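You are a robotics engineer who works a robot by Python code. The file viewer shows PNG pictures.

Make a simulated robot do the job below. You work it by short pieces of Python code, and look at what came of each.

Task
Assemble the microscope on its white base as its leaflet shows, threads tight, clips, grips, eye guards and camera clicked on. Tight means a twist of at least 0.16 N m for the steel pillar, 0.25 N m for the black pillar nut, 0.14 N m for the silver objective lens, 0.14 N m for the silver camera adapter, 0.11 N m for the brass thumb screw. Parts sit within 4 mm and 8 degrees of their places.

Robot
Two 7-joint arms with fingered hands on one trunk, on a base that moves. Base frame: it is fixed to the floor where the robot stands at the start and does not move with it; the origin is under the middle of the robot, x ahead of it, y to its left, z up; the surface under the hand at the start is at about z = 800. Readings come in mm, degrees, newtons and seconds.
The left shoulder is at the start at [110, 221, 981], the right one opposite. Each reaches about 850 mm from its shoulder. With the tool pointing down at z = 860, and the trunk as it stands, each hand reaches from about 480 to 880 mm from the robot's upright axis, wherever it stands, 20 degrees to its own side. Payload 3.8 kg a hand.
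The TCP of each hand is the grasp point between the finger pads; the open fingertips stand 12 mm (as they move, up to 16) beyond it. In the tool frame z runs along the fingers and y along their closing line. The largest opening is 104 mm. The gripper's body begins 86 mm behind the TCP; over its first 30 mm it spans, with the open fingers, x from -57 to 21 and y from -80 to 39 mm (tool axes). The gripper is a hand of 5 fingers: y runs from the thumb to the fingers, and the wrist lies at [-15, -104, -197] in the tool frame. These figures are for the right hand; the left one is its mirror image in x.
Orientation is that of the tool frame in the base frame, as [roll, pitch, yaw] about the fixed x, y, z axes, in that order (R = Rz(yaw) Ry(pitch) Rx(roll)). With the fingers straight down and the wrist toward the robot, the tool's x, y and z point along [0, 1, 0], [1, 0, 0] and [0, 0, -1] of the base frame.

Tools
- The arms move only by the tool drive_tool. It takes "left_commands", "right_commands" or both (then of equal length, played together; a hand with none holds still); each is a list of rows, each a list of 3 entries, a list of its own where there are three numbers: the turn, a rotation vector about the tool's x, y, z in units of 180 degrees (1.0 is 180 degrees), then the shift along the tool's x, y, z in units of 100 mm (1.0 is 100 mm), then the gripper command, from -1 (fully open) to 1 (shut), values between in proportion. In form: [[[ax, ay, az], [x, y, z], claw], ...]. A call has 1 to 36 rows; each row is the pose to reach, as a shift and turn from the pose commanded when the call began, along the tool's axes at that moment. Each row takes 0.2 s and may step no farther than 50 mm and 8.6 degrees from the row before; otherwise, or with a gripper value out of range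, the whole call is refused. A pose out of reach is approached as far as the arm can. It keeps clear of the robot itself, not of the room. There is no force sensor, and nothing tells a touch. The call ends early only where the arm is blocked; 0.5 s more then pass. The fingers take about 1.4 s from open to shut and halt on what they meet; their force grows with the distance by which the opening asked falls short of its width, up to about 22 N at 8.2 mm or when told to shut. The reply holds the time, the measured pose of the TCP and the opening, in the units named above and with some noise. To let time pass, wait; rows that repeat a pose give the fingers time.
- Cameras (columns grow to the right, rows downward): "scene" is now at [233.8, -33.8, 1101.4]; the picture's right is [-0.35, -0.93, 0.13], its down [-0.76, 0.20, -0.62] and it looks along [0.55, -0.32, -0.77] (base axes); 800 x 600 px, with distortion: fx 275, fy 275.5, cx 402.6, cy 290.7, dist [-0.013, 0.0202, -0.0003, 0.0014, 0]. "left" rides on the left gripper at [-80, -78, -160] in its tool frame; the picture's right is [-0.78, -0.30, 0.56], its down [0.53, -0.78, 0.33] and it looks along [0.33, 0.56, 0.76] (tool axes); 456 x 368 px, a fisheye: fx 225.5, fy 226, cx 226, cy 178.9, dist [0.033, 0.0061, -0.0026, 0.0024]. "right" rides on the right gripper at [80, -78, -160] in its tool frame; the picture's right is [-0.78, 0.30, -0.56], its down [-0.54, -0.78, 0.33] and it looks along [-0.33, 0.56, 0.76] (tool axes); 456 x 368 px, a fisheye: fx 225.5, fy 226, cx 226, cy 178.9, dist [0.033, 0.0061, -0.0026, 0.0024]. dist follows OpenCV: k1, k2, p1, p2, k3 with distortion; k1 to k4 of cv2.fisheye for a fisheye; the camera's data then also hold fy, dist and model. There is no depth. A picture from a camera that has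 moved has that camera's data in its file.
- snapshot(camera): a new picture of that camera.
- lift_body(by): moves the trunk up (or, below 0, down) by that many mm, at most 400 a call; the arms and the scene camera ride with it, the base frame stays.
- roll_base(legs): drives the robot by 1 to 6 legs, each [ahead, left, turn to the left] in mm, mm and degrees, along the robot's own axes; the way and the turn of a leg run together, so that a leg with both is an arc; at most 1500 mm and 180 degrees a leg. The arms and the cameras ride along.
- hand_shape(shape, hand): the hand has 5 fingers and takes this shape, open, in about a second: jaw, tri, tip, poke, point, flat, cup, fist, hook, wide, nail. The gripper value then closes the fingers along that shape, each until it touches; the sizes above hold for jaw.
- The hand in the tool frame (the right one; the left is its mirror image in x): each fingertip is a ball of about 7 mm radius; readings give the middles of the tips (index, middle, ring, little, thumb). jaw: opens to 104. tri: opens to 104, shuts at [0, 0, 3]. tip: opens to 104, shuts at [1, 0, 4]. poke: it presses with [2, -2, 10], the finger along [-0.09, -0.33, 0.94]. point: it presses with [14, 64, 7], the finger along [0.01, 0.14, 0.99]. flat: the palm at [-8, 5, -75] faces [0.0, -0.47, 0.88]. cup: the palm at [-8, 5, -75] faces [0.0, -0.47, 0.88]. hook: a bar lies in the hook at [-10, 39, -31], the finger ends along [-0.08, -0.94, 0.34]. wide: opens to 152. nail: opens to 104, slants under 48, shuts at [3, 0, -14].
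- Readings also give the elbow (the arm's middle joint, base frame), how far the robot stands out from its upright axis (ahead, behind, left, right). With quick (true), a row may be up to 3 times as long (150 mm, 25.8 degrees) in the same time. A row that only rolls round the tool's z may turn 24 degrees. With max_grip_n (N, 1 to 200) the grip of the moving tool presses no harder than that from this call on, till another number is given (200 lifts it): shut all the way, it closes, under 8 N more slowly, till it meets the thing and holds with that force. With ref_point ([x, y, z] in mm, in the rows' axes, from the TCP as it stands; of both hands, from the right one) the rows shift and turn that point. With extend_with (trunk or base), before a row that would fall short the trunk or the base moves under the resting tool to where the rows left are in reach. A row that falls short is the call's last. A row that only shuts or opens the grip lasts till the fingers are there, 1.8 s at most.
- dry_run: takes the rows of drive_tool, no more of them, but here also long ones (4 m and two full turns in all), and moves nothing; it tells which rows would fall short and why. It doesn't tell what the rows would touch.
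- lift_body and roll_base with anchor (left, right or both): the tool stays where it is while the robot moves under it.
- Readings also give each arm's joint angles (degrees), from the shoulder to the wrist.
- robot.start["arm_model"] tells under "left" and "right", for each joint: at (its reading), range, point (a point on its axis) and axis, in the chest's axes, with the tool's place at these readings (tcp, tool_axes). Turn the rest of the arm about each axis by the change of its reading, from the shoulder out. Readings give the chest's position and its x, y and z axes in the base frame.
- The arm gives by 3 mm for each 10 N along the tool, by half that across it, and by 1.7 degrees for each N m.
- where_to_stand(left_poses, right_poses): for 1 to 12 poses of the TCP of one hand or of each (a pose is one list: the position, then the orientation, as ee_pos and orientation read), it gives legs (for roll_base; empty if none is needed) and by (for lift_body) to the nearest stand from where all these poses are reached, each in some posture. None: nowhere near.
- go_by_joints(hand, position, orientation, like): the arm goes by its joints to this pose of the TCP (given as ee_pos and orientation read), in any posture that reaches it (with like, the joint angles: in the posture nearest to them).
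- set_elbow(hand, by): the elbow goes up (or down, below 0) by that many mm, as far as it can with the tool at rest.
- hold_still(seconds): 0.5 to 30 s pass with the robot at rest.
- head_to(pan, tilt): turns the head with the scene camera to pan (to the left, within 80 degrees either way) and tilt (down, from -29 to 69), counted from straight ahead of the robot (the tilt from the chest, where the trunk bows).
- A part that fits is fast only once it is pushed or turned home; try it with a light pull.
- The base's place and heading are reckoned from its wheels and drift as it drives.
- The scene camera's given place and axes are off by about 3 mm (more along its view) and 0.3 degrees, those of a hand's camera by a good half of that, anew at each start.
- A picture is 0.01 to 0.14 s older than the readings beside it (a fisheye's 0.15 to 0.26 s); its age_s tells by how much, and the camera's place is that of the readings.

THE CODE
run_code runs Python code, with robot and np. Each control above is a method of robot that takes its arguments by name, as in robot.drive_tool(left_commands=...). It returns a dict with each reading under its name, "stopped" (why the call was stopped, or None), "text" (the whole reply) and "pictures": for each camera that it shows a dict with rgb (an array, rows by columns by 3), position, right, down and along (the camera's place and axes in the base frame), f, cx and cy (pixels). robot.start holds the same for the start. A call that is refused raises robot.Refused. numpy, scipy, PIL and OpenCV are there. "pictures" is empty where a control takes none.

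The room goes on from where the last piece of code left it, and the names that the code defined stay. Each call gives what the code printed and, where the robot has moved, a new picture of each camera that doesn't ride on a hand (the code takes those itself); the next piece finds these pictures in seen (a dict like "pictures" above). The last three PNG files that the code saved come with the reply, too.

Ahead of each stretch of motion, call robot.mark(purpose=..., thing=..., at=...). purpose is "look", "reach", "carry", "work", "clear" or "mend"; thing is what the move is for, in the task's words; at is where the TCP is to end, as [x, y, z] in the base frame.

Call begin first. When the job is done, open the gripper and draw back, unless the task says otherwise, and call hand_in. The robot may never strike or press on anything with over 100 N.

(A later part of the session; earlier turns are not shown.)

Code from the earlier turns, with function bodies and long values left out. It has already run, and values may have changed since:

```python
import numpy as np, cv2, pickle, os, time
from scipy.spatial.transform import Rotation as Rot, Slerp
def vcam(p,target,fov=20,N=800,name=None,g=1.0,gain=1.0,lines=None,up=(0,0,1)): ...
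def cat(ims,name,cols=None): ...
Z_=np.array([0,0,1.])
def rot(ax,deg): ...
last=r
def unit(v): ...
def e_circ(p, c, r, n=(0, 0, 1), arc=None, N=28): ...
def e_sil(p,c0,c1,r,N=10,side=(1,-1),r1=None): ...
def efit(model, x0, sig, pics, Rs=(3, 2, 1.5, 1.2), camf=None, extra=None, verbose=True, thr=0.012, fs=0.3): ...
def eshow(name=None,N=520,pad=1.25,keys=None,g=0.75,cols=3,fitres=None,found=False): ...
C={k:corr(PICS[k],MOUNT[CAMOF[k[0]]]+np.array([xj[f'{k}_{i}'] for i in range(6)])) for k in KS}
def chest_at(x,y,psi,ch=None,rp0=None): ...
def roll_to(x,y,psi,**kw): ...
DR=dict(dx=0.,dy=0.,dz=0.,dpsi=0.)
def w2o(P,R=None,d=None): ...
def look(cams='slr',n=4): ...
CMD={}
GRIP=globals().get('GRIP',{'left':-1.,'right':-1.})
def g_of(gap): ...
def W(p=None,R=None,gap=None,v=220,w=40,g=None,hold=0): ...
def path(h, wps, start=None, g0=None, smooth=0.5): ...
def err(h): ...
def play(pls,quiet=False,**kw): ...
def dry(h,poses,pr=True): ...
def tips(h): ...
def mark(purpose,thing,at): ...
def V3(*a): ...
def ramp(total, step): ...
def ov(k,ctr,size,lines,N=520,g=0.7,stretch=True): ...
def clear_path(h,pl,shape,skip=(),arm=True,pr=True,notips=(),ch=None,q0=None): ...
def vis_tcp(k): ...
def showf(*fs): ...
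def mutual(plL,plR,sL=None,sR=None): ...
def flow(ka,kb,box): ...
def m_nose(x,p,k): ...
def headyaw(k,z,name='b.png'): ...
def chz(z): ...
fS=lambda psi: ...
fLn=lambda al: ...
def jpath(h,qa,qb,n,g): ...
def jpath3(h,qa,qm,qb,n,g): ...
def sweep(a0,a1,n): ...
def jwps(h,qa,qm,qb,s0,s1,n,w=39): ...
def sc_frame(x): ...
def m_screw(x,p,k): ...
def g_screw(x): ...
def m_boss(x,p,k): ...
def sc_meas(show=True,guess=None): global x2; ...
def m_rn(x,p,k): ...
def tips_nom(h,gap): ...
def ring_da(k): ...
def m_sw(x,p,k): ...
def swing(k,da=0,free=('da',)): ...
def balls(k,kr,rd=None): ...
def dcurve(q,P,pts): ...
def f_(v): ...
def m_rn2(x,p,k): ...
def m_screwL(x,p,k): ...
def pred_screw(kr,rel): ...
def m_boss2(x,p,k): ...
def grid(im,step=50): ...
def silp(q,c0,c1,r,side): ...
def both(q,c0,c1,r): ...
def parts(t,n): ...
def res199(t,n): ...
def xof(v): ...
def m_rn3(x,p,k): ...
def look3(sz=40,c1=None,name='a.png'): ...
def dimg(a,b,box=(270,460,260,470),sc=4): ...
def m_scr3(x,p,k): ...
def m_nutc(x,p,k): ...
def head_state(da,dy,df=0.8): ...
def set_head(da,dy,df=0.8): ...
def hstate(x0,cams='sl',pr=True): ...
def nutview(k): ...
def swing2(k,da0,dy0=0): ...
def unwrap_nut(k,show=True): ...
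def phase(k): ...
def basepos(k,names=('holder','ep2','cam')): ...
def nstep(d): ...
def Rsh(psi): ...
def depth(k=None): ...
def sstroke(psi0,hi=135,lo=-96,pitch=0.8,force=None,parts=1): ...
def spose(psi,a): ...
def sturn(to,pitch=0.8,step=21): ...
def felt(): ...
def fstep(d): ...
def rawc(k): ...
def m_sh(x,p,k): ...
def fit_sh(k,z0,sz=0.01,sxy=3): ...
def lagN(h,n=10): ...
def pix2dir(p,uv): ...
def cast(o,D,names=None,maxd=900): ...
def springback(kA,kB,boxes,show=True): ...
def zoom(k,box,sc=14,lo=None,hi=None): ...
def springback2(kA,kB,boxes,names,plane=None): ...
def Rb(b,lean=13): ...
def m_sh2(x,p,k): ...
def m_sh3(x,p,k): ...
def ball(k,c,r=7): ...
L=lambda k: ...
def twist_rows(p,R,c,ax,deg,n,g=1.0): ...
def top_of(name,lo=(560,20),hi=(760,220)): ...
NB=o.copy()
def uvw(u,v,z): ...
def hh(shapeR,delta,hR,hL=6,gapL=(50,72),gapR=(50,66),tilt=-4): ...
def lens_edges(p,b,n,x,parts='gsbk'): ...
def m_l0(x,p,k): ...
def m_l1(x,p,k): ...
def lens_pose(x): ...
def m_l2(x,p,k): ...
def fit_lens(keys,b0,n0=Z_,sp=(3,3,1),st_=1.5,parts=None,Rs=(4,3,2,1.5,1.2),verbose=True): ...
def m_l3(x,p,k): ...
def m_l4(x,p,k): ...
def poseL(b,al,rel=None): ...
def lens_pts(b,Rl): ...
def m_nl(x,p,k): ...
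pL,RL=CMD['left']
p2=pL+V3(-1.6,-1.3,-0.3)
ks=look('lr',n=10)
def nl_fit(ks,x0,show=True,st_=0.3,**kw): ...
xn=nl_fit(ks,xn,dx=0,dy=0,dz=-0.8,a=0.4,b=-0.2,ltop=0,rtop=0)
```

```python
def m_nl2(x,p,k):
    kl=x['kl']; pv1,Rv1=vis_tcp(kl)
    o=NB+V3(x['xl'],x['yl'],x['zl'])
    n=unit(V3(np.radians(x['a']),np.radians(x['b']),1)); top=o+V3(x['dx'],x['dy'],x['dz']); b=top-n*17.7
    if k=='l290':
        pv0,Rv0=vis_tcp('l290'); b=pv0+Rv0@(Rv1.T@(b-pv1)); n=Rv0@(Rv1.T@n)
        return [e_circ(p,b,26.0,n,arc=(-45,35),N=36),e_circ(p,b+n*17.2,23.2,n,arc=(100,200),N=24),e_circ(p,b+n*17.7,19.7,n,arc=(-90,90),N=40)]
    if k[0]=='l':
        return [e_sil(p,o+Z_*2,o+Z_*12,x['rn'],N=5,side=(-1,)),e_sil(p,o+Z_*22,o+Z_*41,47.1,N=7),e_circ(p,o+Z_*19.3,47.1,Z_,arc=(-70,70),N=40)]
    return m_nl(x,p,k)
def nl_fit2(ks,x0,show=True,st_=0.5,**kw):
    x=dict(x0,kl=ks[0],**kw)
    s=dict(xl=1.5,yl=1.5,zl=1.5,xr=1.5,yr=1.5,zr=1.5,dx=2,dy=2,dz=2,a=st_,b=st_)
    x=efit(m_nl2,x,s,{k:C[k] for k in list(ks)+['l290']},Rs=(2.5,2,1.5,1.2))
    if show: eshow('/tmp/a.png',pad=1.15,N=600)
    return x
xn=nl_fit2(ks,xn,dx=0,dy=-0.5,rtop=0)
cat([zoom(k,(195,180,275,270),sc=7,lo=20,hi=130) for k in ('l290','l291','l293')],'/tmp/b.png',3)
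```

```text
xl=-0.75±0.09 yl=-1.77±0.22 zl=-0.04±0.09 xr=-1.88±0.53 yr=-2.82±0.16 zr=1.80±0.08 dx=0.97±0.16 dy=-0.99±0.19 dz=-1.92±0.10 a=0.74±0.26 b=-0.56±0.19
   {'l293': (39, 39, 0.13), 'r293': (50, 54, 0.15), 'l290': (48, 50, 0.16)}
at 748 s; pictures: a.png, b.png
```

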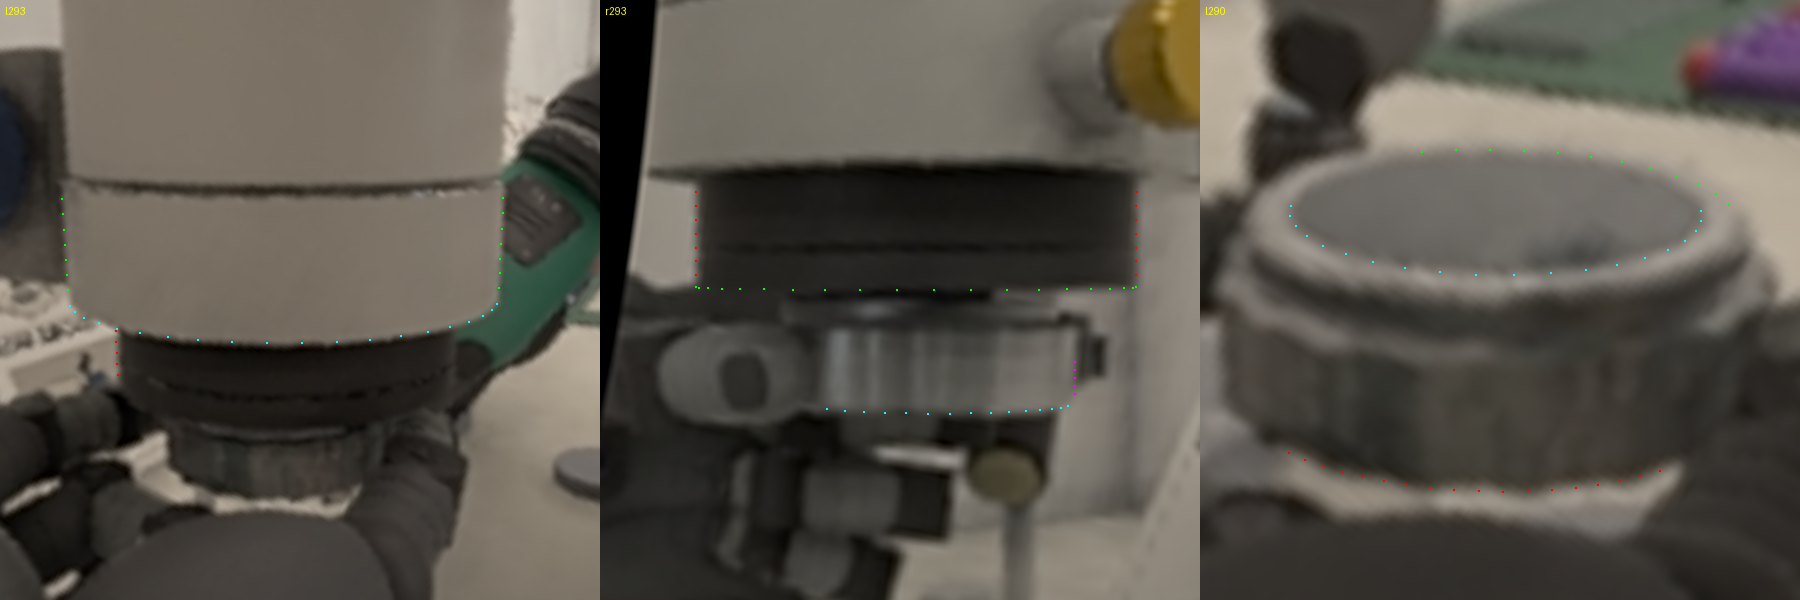

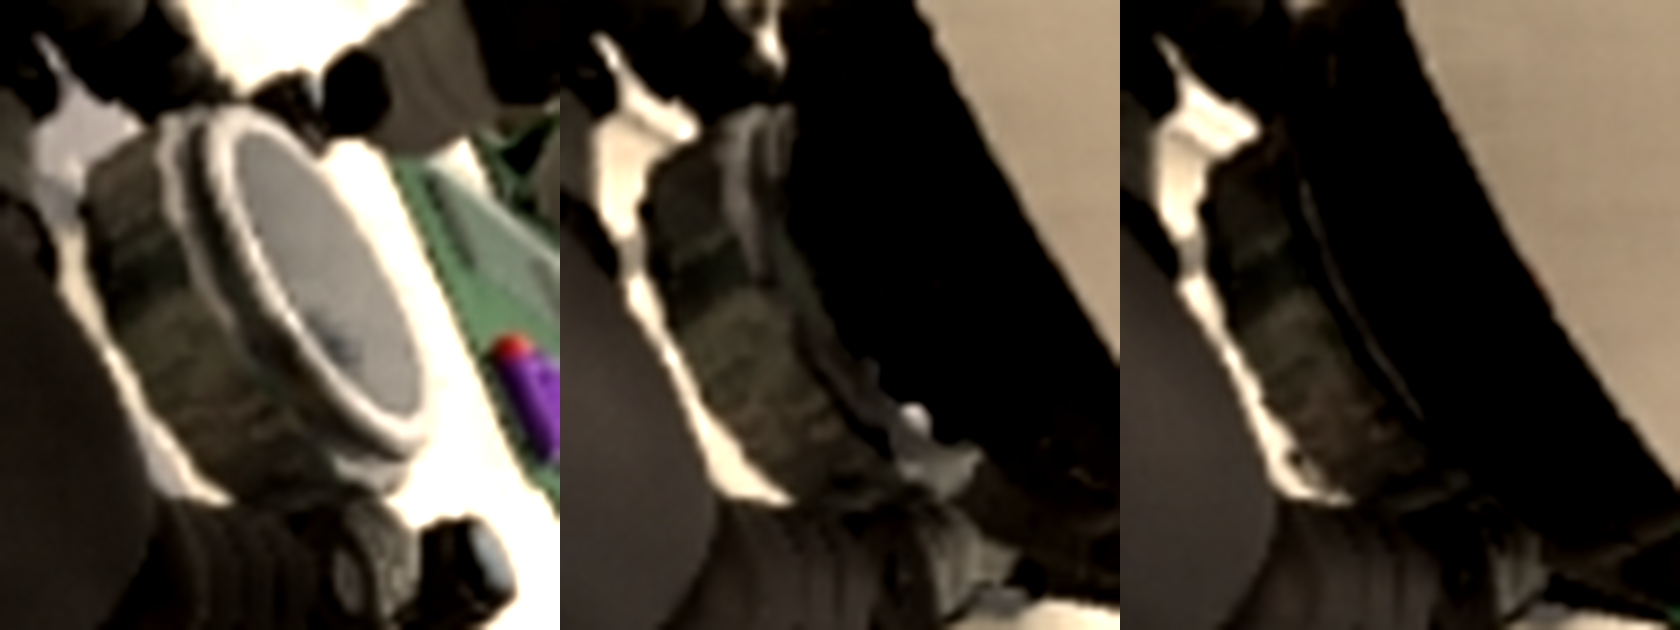

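```python
pL,RL=CMD['left']
p2=pL+V3(-0.9,0.8,0.6); p3=p2+V3(0,0,3.0)
play({'left':[(p2,RL,1.0),((p2+p3)/2,RL,1.0)]+[(p3,RL,1.0)]*3}); print(tips('left')[[0,4]])
ks=look('lr',n=10); print(ks)
xn=nl_fit2(ks,xn,dx=0,dy=0,dz=1.2,rtop=0,show=False)
cat([ov('r293',NB-Z_*4,100,[],N=800),ov(ks[1],NB-Z_*4,100,[e[0] for e in m_nl2(xn,C[ks[1]],ks[1])],N=800)],'/tmp/a.png',2)
```

```text
l t 749.5 p [661.99 111.96 923.79] z [-0.681, -0.729, 0.074] yaw -43.0 err [-0.35 -1.17 -0.91] [-0.16  0.21  0.04] gap 46.9 q [25, 54, -93, 60, 39, 76, 106] elb [630, 416, 1197]
[[  0.2  24.6   3.3]
 [  1.  -36.8   3.2]]
['l294', 'r294']
xl=-0.48±0.10 yl=-2.19±0.22 zl=0.39±0.10 xr=-1.96±0.53 yr=-2.69±0.15 zr=1.58±0.10 dx=-0.57±0.16 dy=-0.94±0.20 dz=1.00±0.10 a=0.43±0.26 b=-0.62±0.22
   {'l294': (39, 39, 0.17), 'r294': (51, 54, 0.18), 'l290': (49, 50, 0.21)}
at 750 s; pictures: scene, a.png
```

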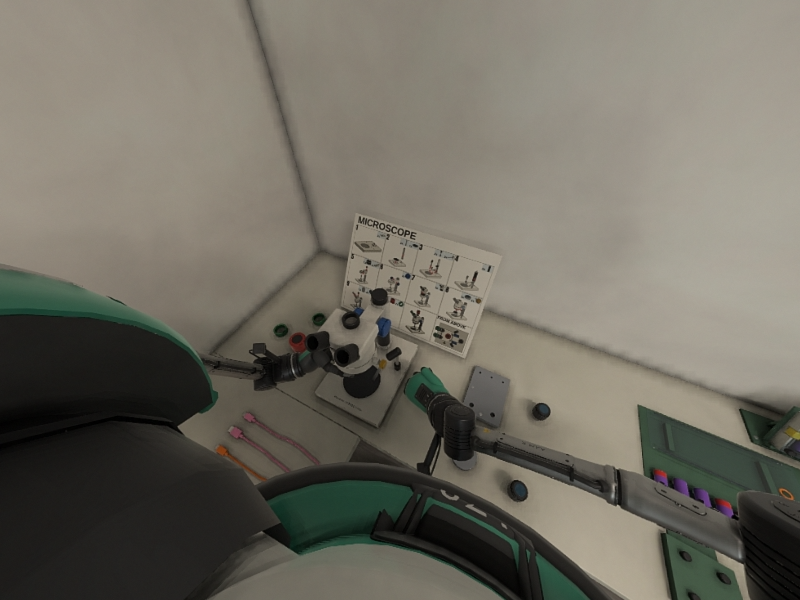

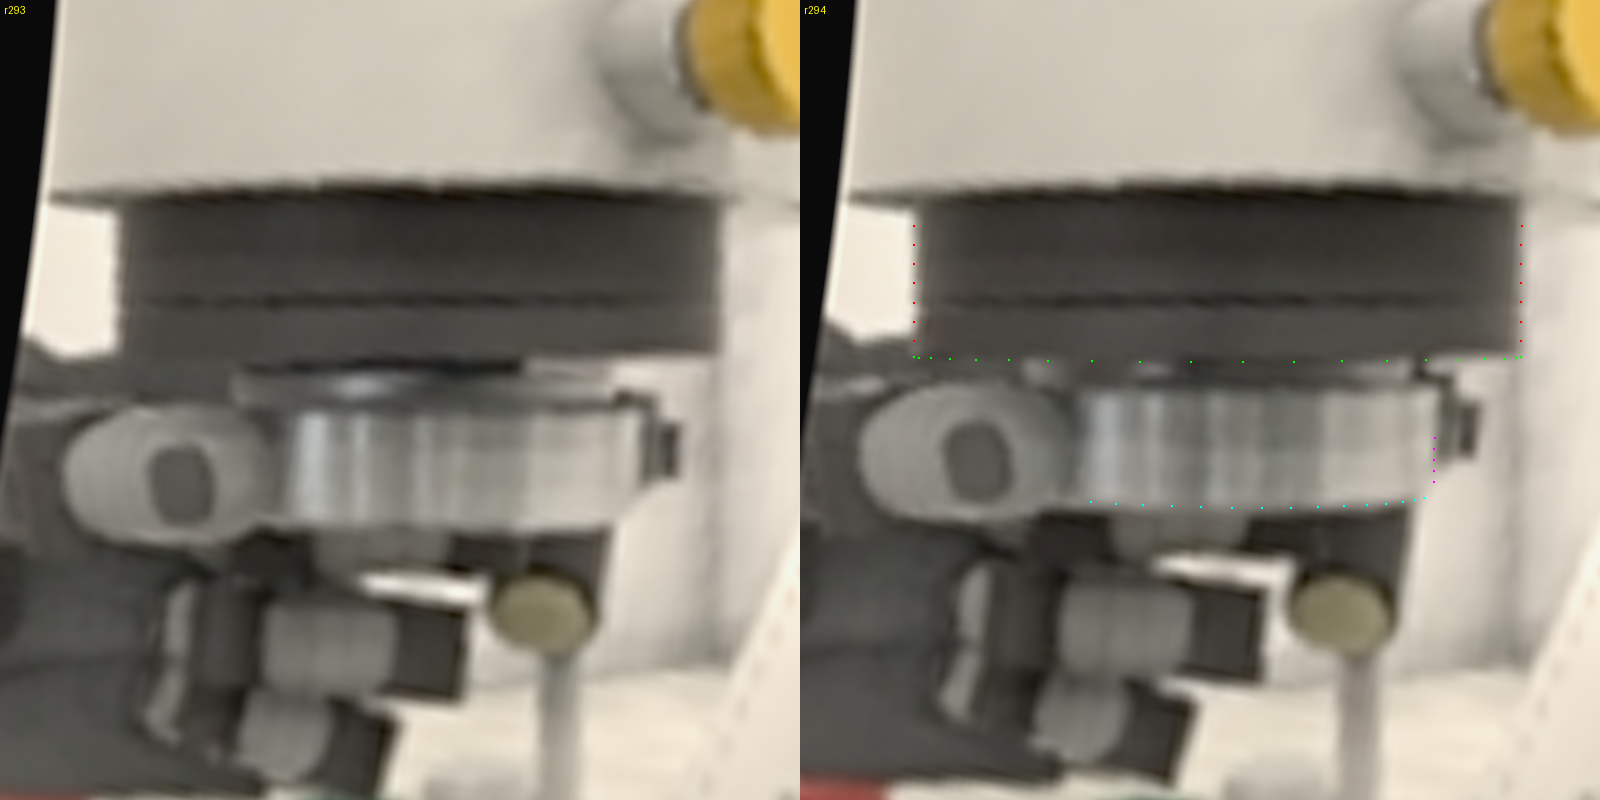

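```python
pL,RL=CMD['left']
mark('work','silver objective lens',pL+Z_*2)
p3=pL+V3(0.2,0.3,1.8)
play({'left':[(p3,RL,1.0)]*3}); print(tips('left')[[0,4]])
k0=ks[1]; ks=look('lr',n=10); print(ks)
xn=nl_fit2(ks,xn,dx=0,dy=-0.5,dz=1.8,rtop=0,show=False)
cat([ov(k0,NB-Z_*4,100,[],N=800),ov(ks[1],NB-Z_*4,100,[e[0] for e in m_nl2(xn,C[ks[1]],ks[1])],N=800)],'/tmp/a.png',2)
```

```text
l t 750.2 p [661.79 112.06 925.09] z [-0.681, -0.729, 0.074] yaw -43.0 err [-0.76 -1.37 -1.41] [-0.16  0.21  0.04] gap 46.8 q [25, 55, -93, 61, 39, 76, 106] elb [631, 414, 1198]
[[  1.1  26.4   3.8]
 [  1.6 -36.6   2.6]]
['l295', 'r295']
xl=1.61±0.11 yl=-2.43±0.23 zl=0.42±0.10 xr=-2.12±0.59 yr=-2.72±0.16 zr=0.34±0.16 dx=-0.54±0.18 dy=-0.67±0.23 dz=1.97±0.12 a=0.61±0.27 b=-0.38±0.19
   {'l295': (38, 39, 0.17), 'r295': (40, 54, 0.19), 'l290': (49, 50, 0.21)}
at 750 s; pictures: scene, a.png
```

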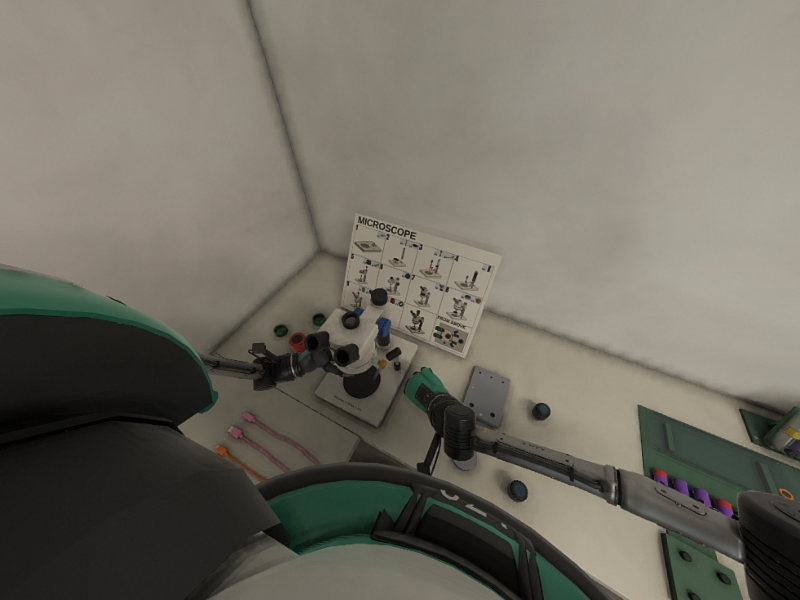

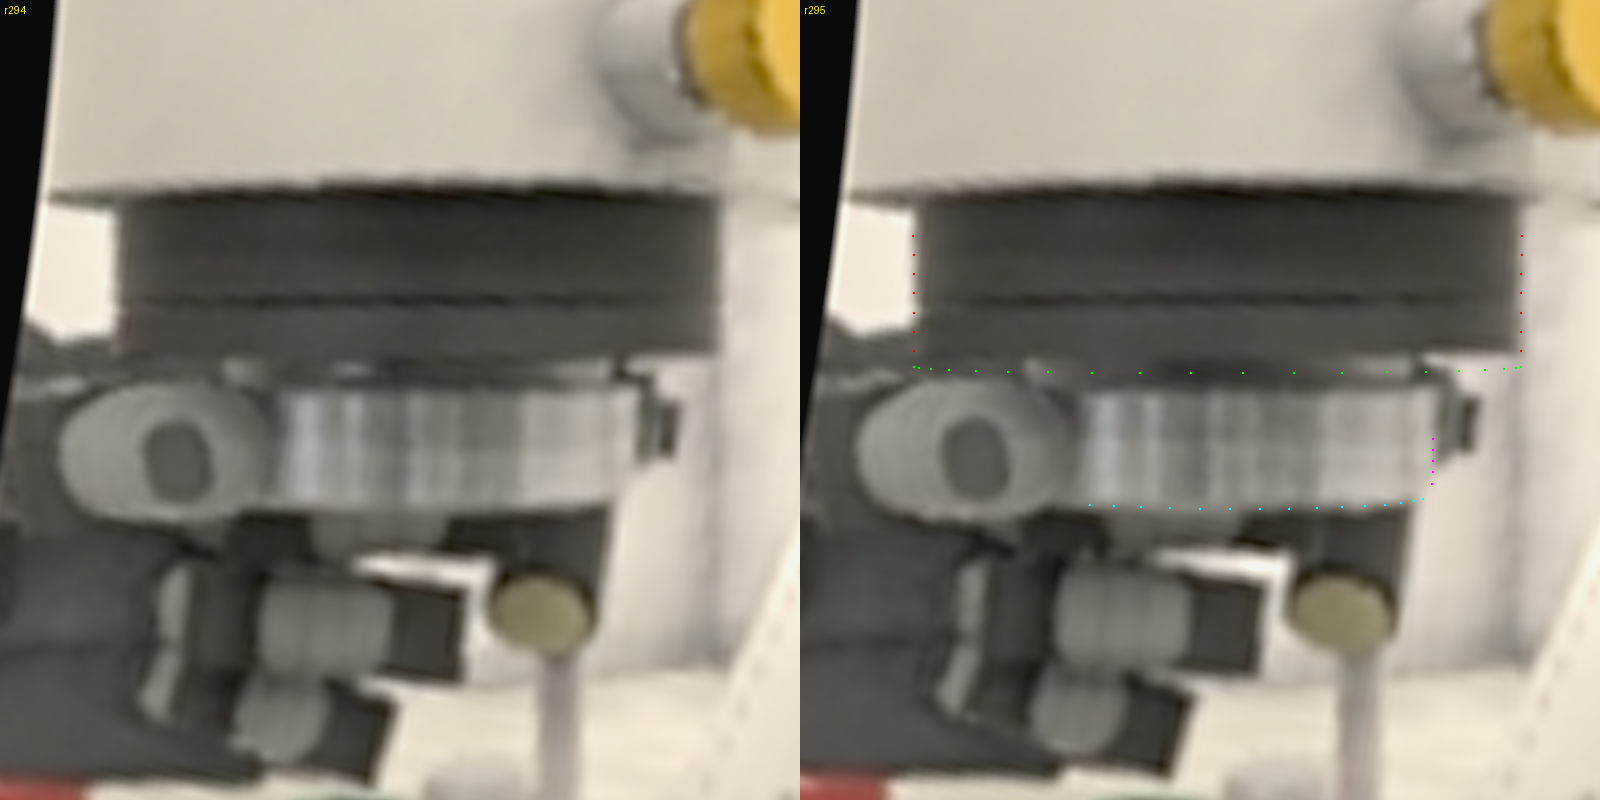

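```python
x4=nl_fit2(['l294','r294'],xn,dx=0,dy=-0.5,dz=1.0,zr=1.6,xl=-0.5,rtop=0,show=False)
pv1,Rv1=vis_tcp('l294'); o4=NB+V3(x4['xl'],x4['yl'],x4['zl'])
print('nose axis in hand',Rv1.T@(o4-V3(0,0,10)-pv1),'lens',Rv1.T@(o4+V3(x4['dx'],x4['dy'],x4['dz']-10)-pv1))
pL,RL=CMD['left']
axL=V3(0,-4.8,3.0)
AX=pL+RL@axL; print(AX)
def sweep(p,R,c,deg,g,adv=0.0,step=8.3):
    out=[]
    for f in ramp(deg,step):
        Q=rot(Z_,deg*f); out.append((c+Q@(p-c)+Z_*adv*f,Q@R,g))
    return out
showf(ramp)
rows=sweep(pL,RL,AX,88,1.0,0.4)
gl=[(a,b,g_of(48)) for a,b,c in rows]
clear_path('left',gl,'tip',notips=('head',)); mutual(gl,[(CMD['right'][0],CMD['right'][1],GRIP['right'])]); dry('left',rows)
```

```text
xl=-0.46±0.09 yl=-2.16±0.22 zl=0.40±0.10 xr=-1.97±0.53 yr=-2.69±0.15 zr=1.57±0.10 dx=-0.56±0.16 dy=-0.94±0.20 dz=1.02±0.10 a=0.38±0.26 b=-0.57±0.22
   {'l294': (39, 39, 0.12), 'r294': (52, 54, 0.18), 'l290': (49, 50, 0.23)}
nose axis in hand [ 0.02 -4.57  0.75] lens [-0.91 -4.31  1.89]
[656.99 114.52 926.61]
ramp (total, step) :: total=abs(total); n=2; @30; v=np.minimum(1,(np.minimum(np.arange(1,(n+1)),np.arange(n,0,-1))/2.5)); f=(np.cumsum(v)/v.sum()); if_false((np.diff(np.r_[(0,f)]).max()*total)<=step)>410; return f; @410; n=(n+=1); >30 

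left clear [(-3.0, 'head', 'index', 10), (11.9, 'lampL', 'ring', 0), (14.3, 'arm', 'index', 7), (26.0, 'tboss', 'tipT', 12), (36.0, 'gripL', 'index', 0)] ik 0.0 rows 13
mutual (73.0, 12, (np.int64(92), np.int64(97)))
left dry: left hand would fall short: row 13 (row 13: the arm would meet the robot's body; short by 0.0 mm and 4.0 degrees; the last pose is in reach with the trunk moved by -100.0 mm; with extend_with the robot looks for a place from which the rows are in reach)
at 750 s; pictures: scene
```

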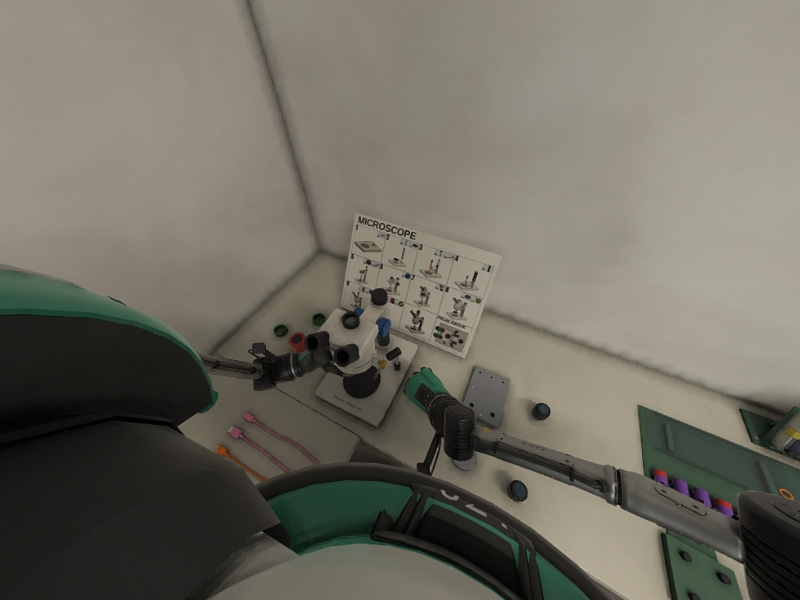

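```python
axL=V3(0,-4.7,2.0); AX=pL+RL@axL
P_LO,R_LO=pL.copy(),RL.copy()
rows=sweep(pL,RL,AX,81,1.0,0.3)
dry('left',rows)
play({'left':rows+rows[-1:]*2}); print(tips('left')[[0,4]])
k0=ks[1]; ks=look('lrs',n=10); print(ks)
cat([ov(k0,NB-Z_*4,100,[],N=600),ov(ks[1],NB-Z_*4,100,[],N=600),ov(ks[0],NB-Z_*4,120,[],N=600)],'/tmp/a.png',3)
```

```text
left dry: every row is in reach
l t 753.1 p [660.06 118.25 924.89] z [0.611, -0.789, 0.062] yaw 37.8 err [-0.17 -1.4  -1.91] [ 0.32  0.34 -0.15] gap 45.2 q [-4, 39, -69, 88, 102, 95, 41] elb [532, 434, 1133]
[[  1.1  26.4   3.8]
 [  1.6 -36.6   2.6]]
['l296', 'r296', 's296']
at 753 s; pictures: scene, a.png
```

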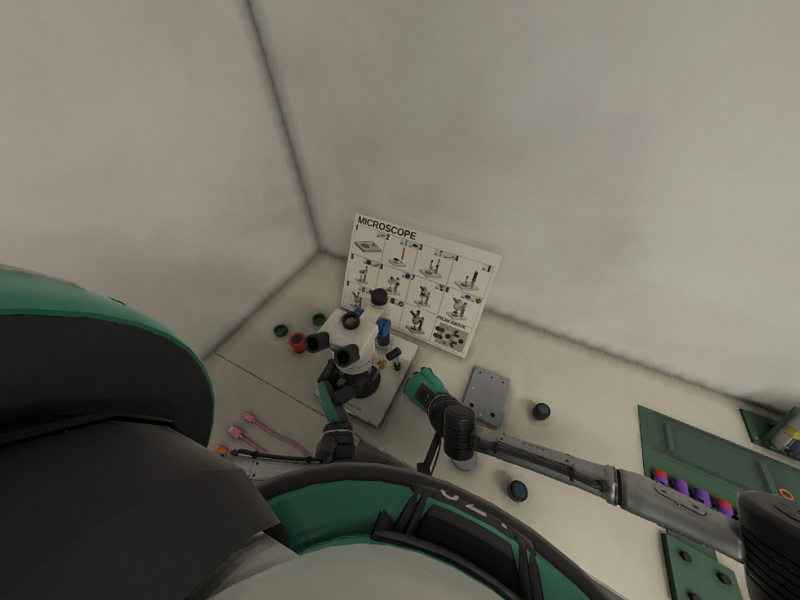

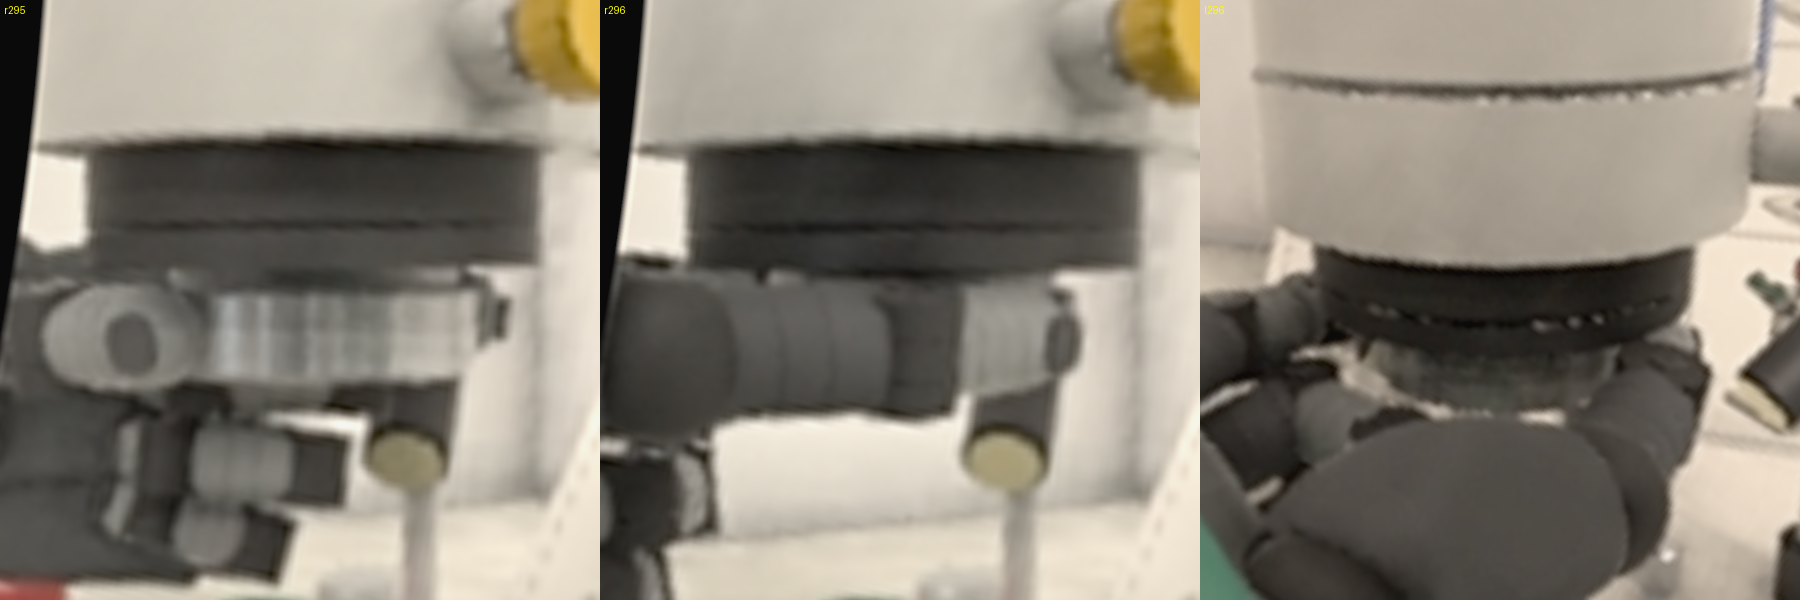

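```python
pL,RL=CMD['left']; P_HI,R_HI=pL.copy(),RL.copy()
p2=pL-Z_*4.6
play({'left':[((pL+p2)/2,RL,1.0)]+[(p2,RL,1.0)]*3}); print(tips('left')[[0,4]])
k0=ks; ks=look('lr',n=10); print(ks)
cat([ov(k0[0],NB-Z_*4,110,[],N=600),ov(ks[0],NB-Z_*4,110,[],N=600),ov(k0[1],NB-Z_*4,100,[],N=600),ov(ks[1],NB-Z_*4,100,[],N=600)],'/tmp/a.png',2)
```

```text
l t 754.0 p [660.45 119.25 923.79] z [0.608, -0.791, 0.07] yaw 37.6 err [ 0.23 -0.4   1.59] [ 0.02 -0.06 -0.35] gap 45.3 q [-4, 39, -69, 87, 102, 95, 42] elb [529, 430, 1128]
[[ -0.1  25.7   3.5]
 [ -1.1 -37.1   3.8]]
['l297', 'r297']
at 754 s; pictures: scene, a.png
```

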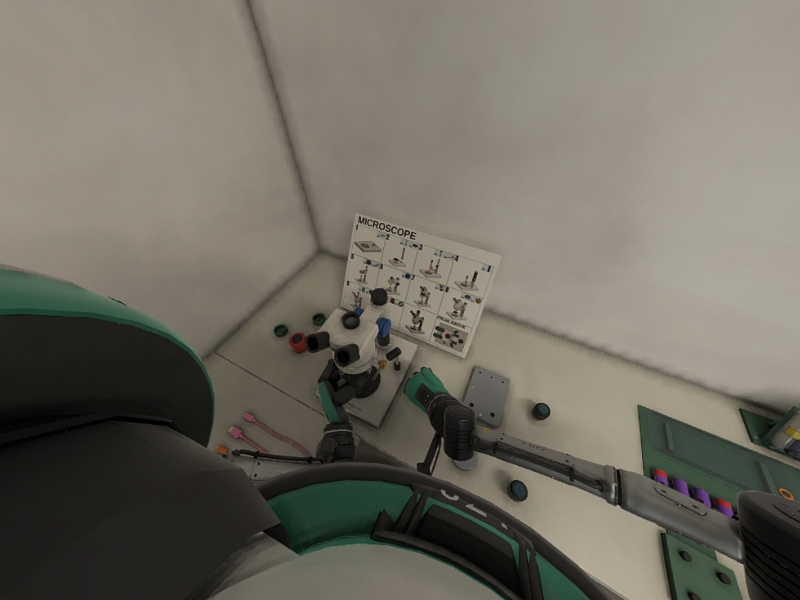

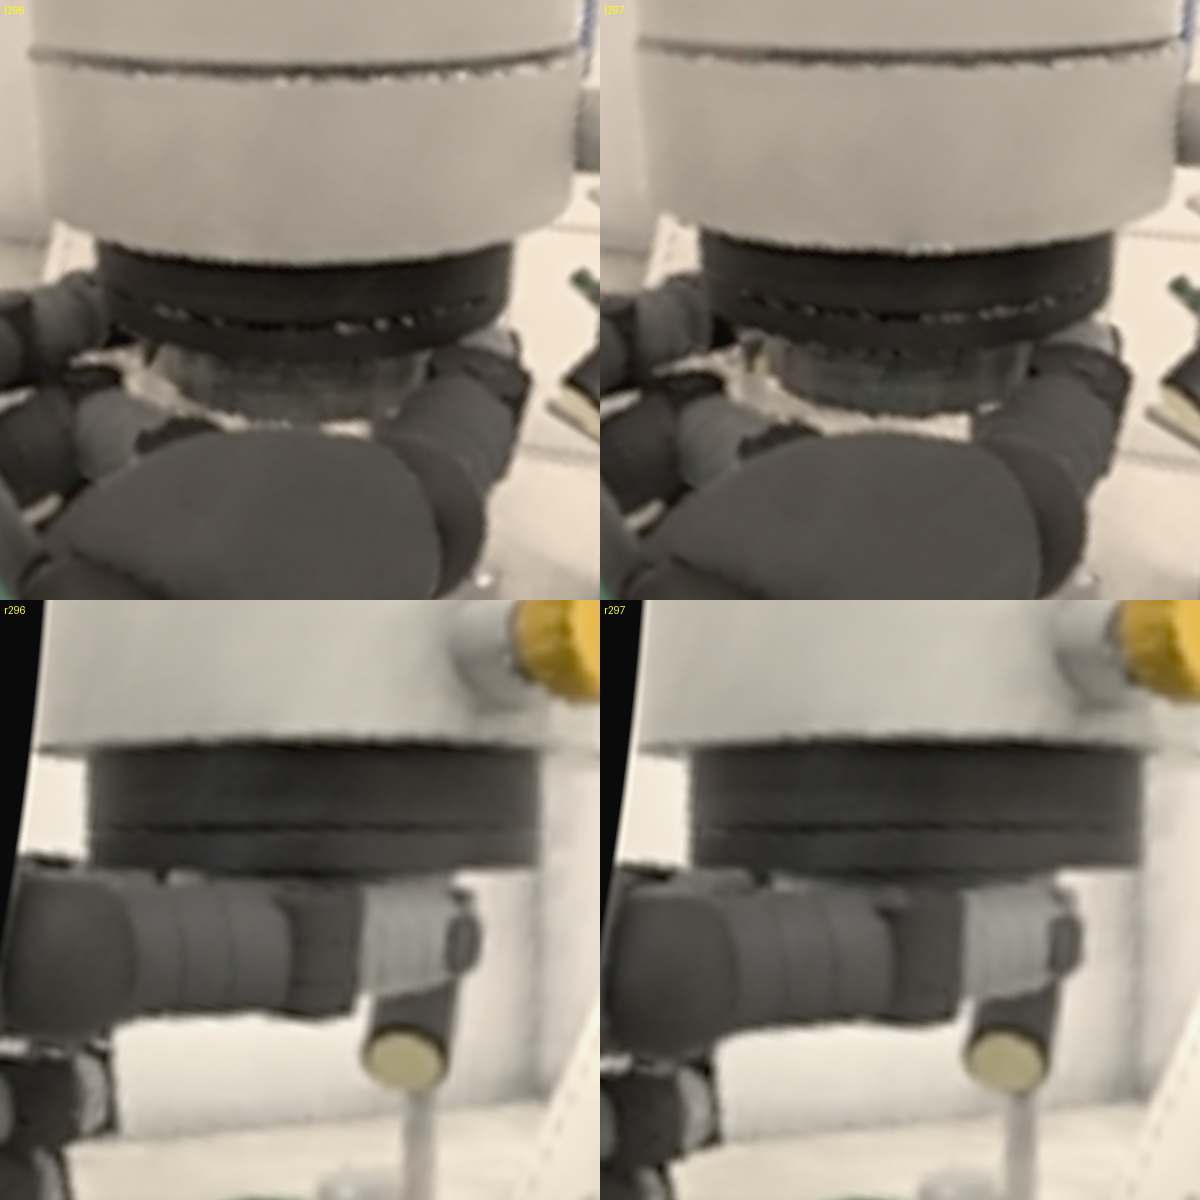

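```python
AXn=V3(AX[0],AX[1],0)
def lpose(al,z):
    R=rot(Z_,al-47)@R_LO
    return V3(AXn[0],AXn[1],z)-R@V3(0,-2.6,2.0),R
ZL=AX[2]-2.0
def back_close(z,al0=47,al1=128,gap=65):
    p,R=CMD['left']; ph,Rh=lpose(al1,z); g=g_of(gap)
    rows=[(p,R,g)]
    fs=ramp(al1-al0,8.4)
    for i,f in enumerate(fs):
        a=al1-(al1-al0)*f; pp,RR=lpose(a,z); w=max(0,1-(i+1)/2)
        rows.append((pp+(p-ph)*w,RR,g))
    rows.append((rows[-1][0],rows[-1][1],1.0))
    return rows
def fwd(z,al0=47,al1=128,adv=0.3):
    return [lpose(al0+(al1-al0)*f,z+adv*f)+(1.0,) for f in ramp(al1-al0,8.4)]
def m_lh(x,p,k):
    o=NB+V3(x['x'],x['y'],x['z']); b=o+Z_*(x['h'])
    return [e_sil(p,o+Z_*2,o+Z_*16,37.56,N=7),e_circ(p,o+Z_*19.3,37.56+9.5,Z_,arc=(-60,60),N=30),e_circ(p,o,37.56,Z_,arc=(52,82),N=12),e_circ(p,b,26.0,Z_,arc=(-30,65),N=30)]
XH=dict(x=-2,y=-2.7,z=1.6,h=-16.6)
def lens_h(k,h0):
    x=efit(m_lh,dict(XH,h=h0),dict(x=0.7,y=1.5,z=1.5,h=1.5),{k:C[k]},Rs=(2,1.5,1.2),verbose=False)
    return {a:round(float(b),2) for a,b in x.items()}
print(lens_h('r294',-16.6),lens_h('r295',-16.6))
rows=back_close(ZL)
clear_path('left',rows[:-1],'tip',notips=('head',)); dry('left',rows)
play({'left':rows}); print(tips('left')[[0,4]].tolist())
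ks=look('r',n=10); print(lens_h(ks[0],-16.3))
cat([ov('r295',NB-Z_*4,100,[],N=700),eshow(None,N=700,pad=1.1)[0]],'/tmp/a.png',2)
```

```text
{'x': -1.82, 'y': -2.7, 'z': 0.95, 'h': -16.3} {'x': -1.91, 'y': -2.62, 'z': 0.99, 'h': -16.37}
left clear [(1.1, 'head', 'index', 2), (10.8, 'lampL', 'ring', 12), (16.6, 'arm', 'index', 2), (27.6, 'tboss', 'tipT', 2), (35.7, 'gripL', 'index', 12)] ik 0.0 rows 13
left dry: every row is in reach
l t 760.1 p [661.08 113.35 924.89] z [-0.678, -0.731, 0.075] yaw -42.8 err [ 0.07 -1.51  0.44] [-0.08  0.35  0.24] gap 46.5 q [25, 54, -94, 60, 40, 76, 106] elb [630, 415, 1201]
[[0.3, 27.4, 4.2], [0.4, -36.1, 3.0]]
{'x': -1.99, 'y': -3.06, 'z': 1.0, 'h': -16.46}
at 760 s; pictures: scene, a.png
```

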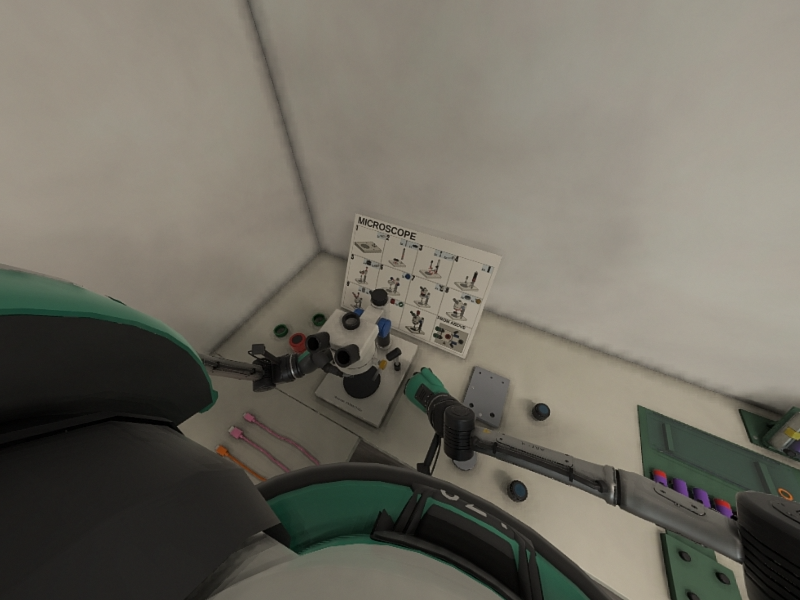

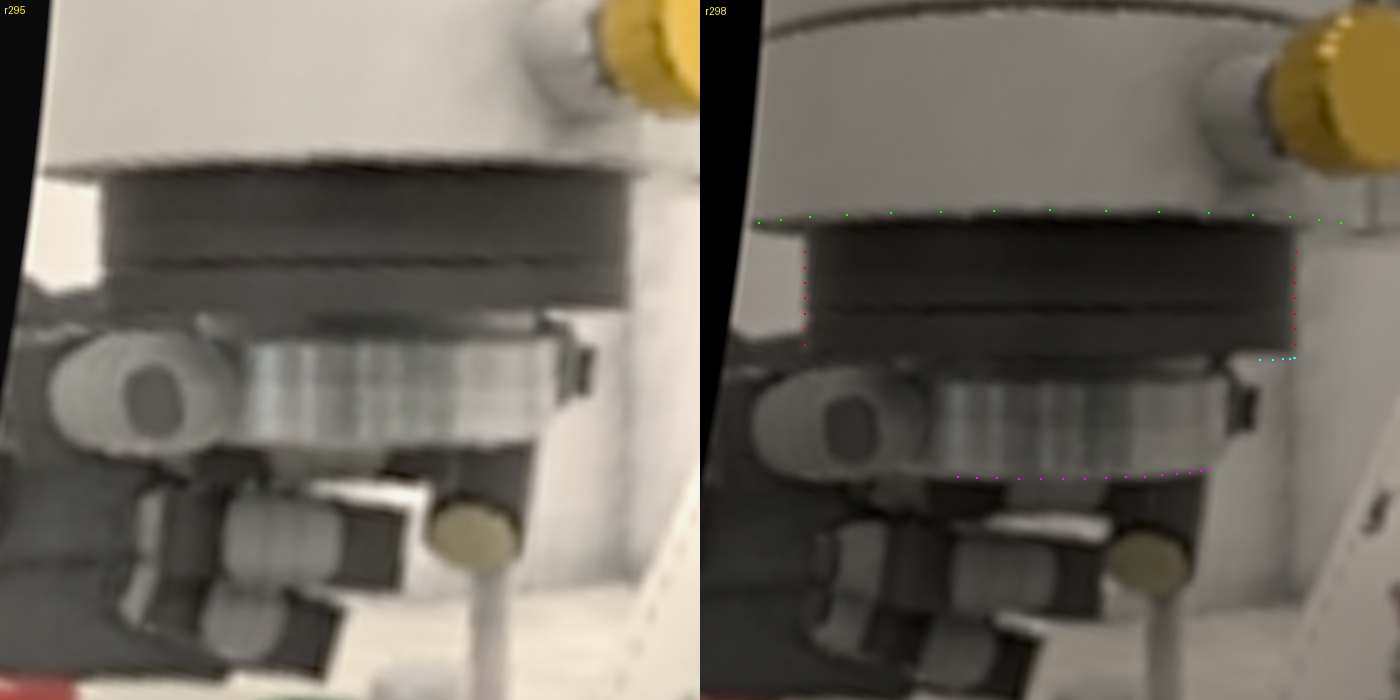

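```python
ZL-=0.5
HS=[]
def cycle(h0):
    p,R=CMD['left']
    rows=fwd(ZL+0.3,adv=0.3)
    ok=play({'left':rows},quiet=True); t1=tips('left')[[0,4]]; e1=err('left')
    if not ok: return None
    ok=play({'left':back_close(ZL)},quiet=True)
    k=look('r',n=8)[0]; x=lens_h(k,h0); HS.append((k,x['h']))
    print(k,'t',last['t'],x,'end tips',t1.round(1).tolist(),'lag',round(-e1[1][2],2),'gap',last['left_finger_gap'],'y',tips('left')[[0,4],1].mean().round(1))
    return x['h']
h=-16.3
for i in range(2):
    h=cycle(h+0.2)
cat([ov(k,NB-Z_*4,100,[],N=700) for k,_ in HS[-2:]],'/tmp/a.png',2)
```

```text
r299 t 768.7 {'x': -1.95, 'y': -3.11, 'z': 0.9, 'h': -16.13} end tips [[0.3, 27.4, 4.2], [0.0, -35.5, 3.1]] lag 0.16 gap 47.6 y -4.4
r300 t 777.0 {'x': -1.99, 'y': -3.26, 'z': 1.1, 'h': -16.18} end tips [[-1.2, 27.2, 4.6], [-1.3, -35.8, 2.7]] lag 0.06 gap 47.9 y -3.5
at 777 s; pictures: scene, a.png
```

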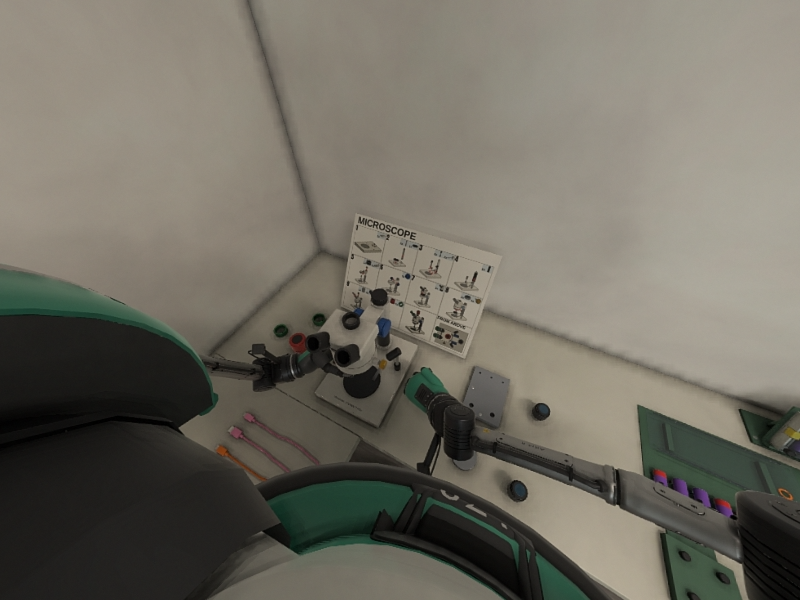

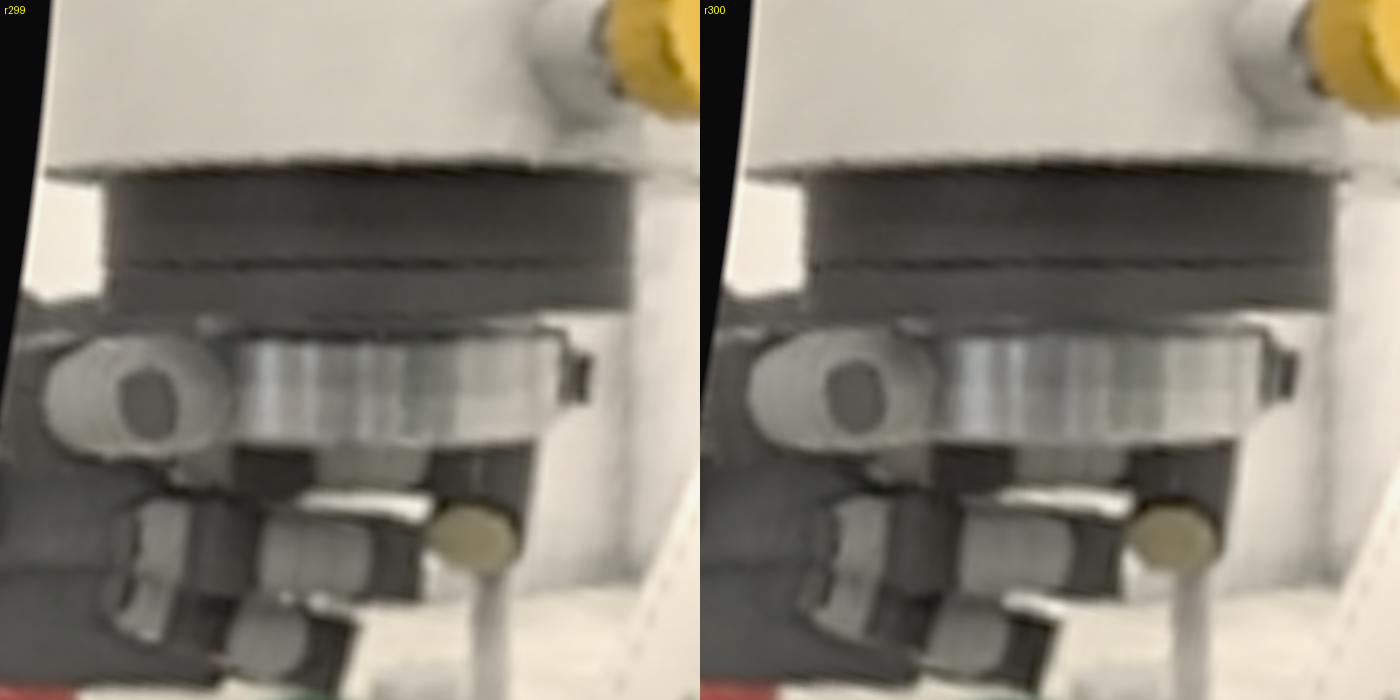

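```python
CREF=C['r294']
def prof(k):
    p=dict(CREF,rgb=C[k]['rgb'])
    q=vcam(p,NB-Z_*4,np.degrees(100/np.linalg.norm(p['position']-NB)),700)
    return q['rgb'].mean(2)
def edge_y(a,x0,x1,y0,y1):
    v=a[y0:y1,x0:x1].mean(1); d=np.abs(np.gradient(v)); d=np.maximum(d-0.35*d.max(),0)
    i=d.argmax(); sl=slice(max(0,i-9),i+10)
    return y0+(d[sl]*np.arange(len(d))[sl]).sum()/d[sl].sum()
def rise(k):
    a=prof(k); ref=edge_y(a,250,480,145,185); n_=edge_y(a,590,620,295,325); b=edge_y(a,455,510,415,460)
    return round((b-ref)/7.0,2),round(ref,1),round(n_,1),round(b,1)
for k in ['r293','r294','r295','r298','r299','r300']: print(k,rise(k))
```

```text
r293 (np.float64(42.9), np.float64(157.5), np.float64(312.1), np.float64(457.8))
r294 (np.float64(40.74), np.float64(157.8), np.float64(312.4), np.float64(443.0))
r295 (np.float64(40.8), np.float64(156.7), np.float64(310.0), np.float64(442.3))
r298 (np.float64(40.93), np.float64(157.3), np.float64(312.2), np.float64(443.9))
r299 (np.float64(40.61), np.float64(157.2), np.float64(311.7), np.float64(441.5))
r300 (np.float64(40.62), np.float64(154.9), np.float64(309.6), np.float64(439.2))
at 777 s; pictures: none, as the robot has not moved
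```

```python
showf(chest_at); showf(roll_to); showf(chz); showf(w2o); print(DR)
print(last['robot x, y, heading'],last['chest position'])
def pl6(p,R):
    p2,R2=w2o(p,R); return [float(v) for v in p2]+[float(v) for v in Rot.from_matrix(R2).as_euler('xyz',degrees=True)]
for als in ([47,90,140],[47,90,130,160],[47,90,130,160,180],[47,90,130,160,180,200]):
    r=robot.where_to_stand(left_poses=[pl6(*lpose(a,ZL)) for a in als])
    print(als,r['text'][:300])
```

```text
chest_at (x, y, psi, ch=None, rp0=None) :: if_true(ch)>48; ch; @48; ch=chest_of(last); if_not_none(rp0)>110; >112; @110; @112; Q=rot(Z_,(psi-rp0[2])); return (((Q@(ch[0]-np.r_[(rp0[:2],0)]))+np.array([x,y,0])),(Q@ch[1])) 

roll_to (x, y, psi, **kw) :: x0=last['robot x, y, heading']#0; y0=#1; p0=#2; d=(rot(Z_,-p0)@np.array([(x-x0),(y-y0),0])); dp=(psi-p0); t=np.radians(dp); if_false(abs(t)>1e-06)>494; V=(np.array([[np.sin(t),-(1-np.cos(t))],[(1-np.cos(t)),np.sin(t)]])/t); u=np.linalg.solve(V,d[:2]); >504; @494; u=d[:2]; @504; return upd(robot.roll_base(*(),{'legs',[[float(u[0]),float(u[1]),float(dp)]]}+kw)) 

chz (z) :: ch=chest_of(last); return (V3((ch[0][0]+10),(ch[0][1]-9),z),ch[1]) 

w2o (P, R=None, d=None) :: if_true(d)>30; d; @30; d=DR; Q=rot(Z_,d['dpsi']); P2=((((np.asarray(P,float)-DC)-np.array([d['dx'],d['dy'],d['dz']]))@Q)+DC); if_not_none(R)>234; return P2; @234; return (P2,(Q.T@R)) 

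{'dx': -0.5136107097651361, 'dy': -0.17520940524075124, 'dz': -1.6082976419929722, 'dpsi': 0.30513945171318607}
[264.4, 156.6, -43.5] [240.8, 177.1, 1374.8]
[47, 90, 140] legs: []
by: -100.0
[47, 90, 130, 160] legs: []
by: -100.0
[47, 90, 130, 160, 180] legs: []
by: -200.0
[47, 90, 130, 160, 180, 200] legs: [[0.0, -75.0, 0.0]]
by: -200.0
at 777 s; pictures: scene
```

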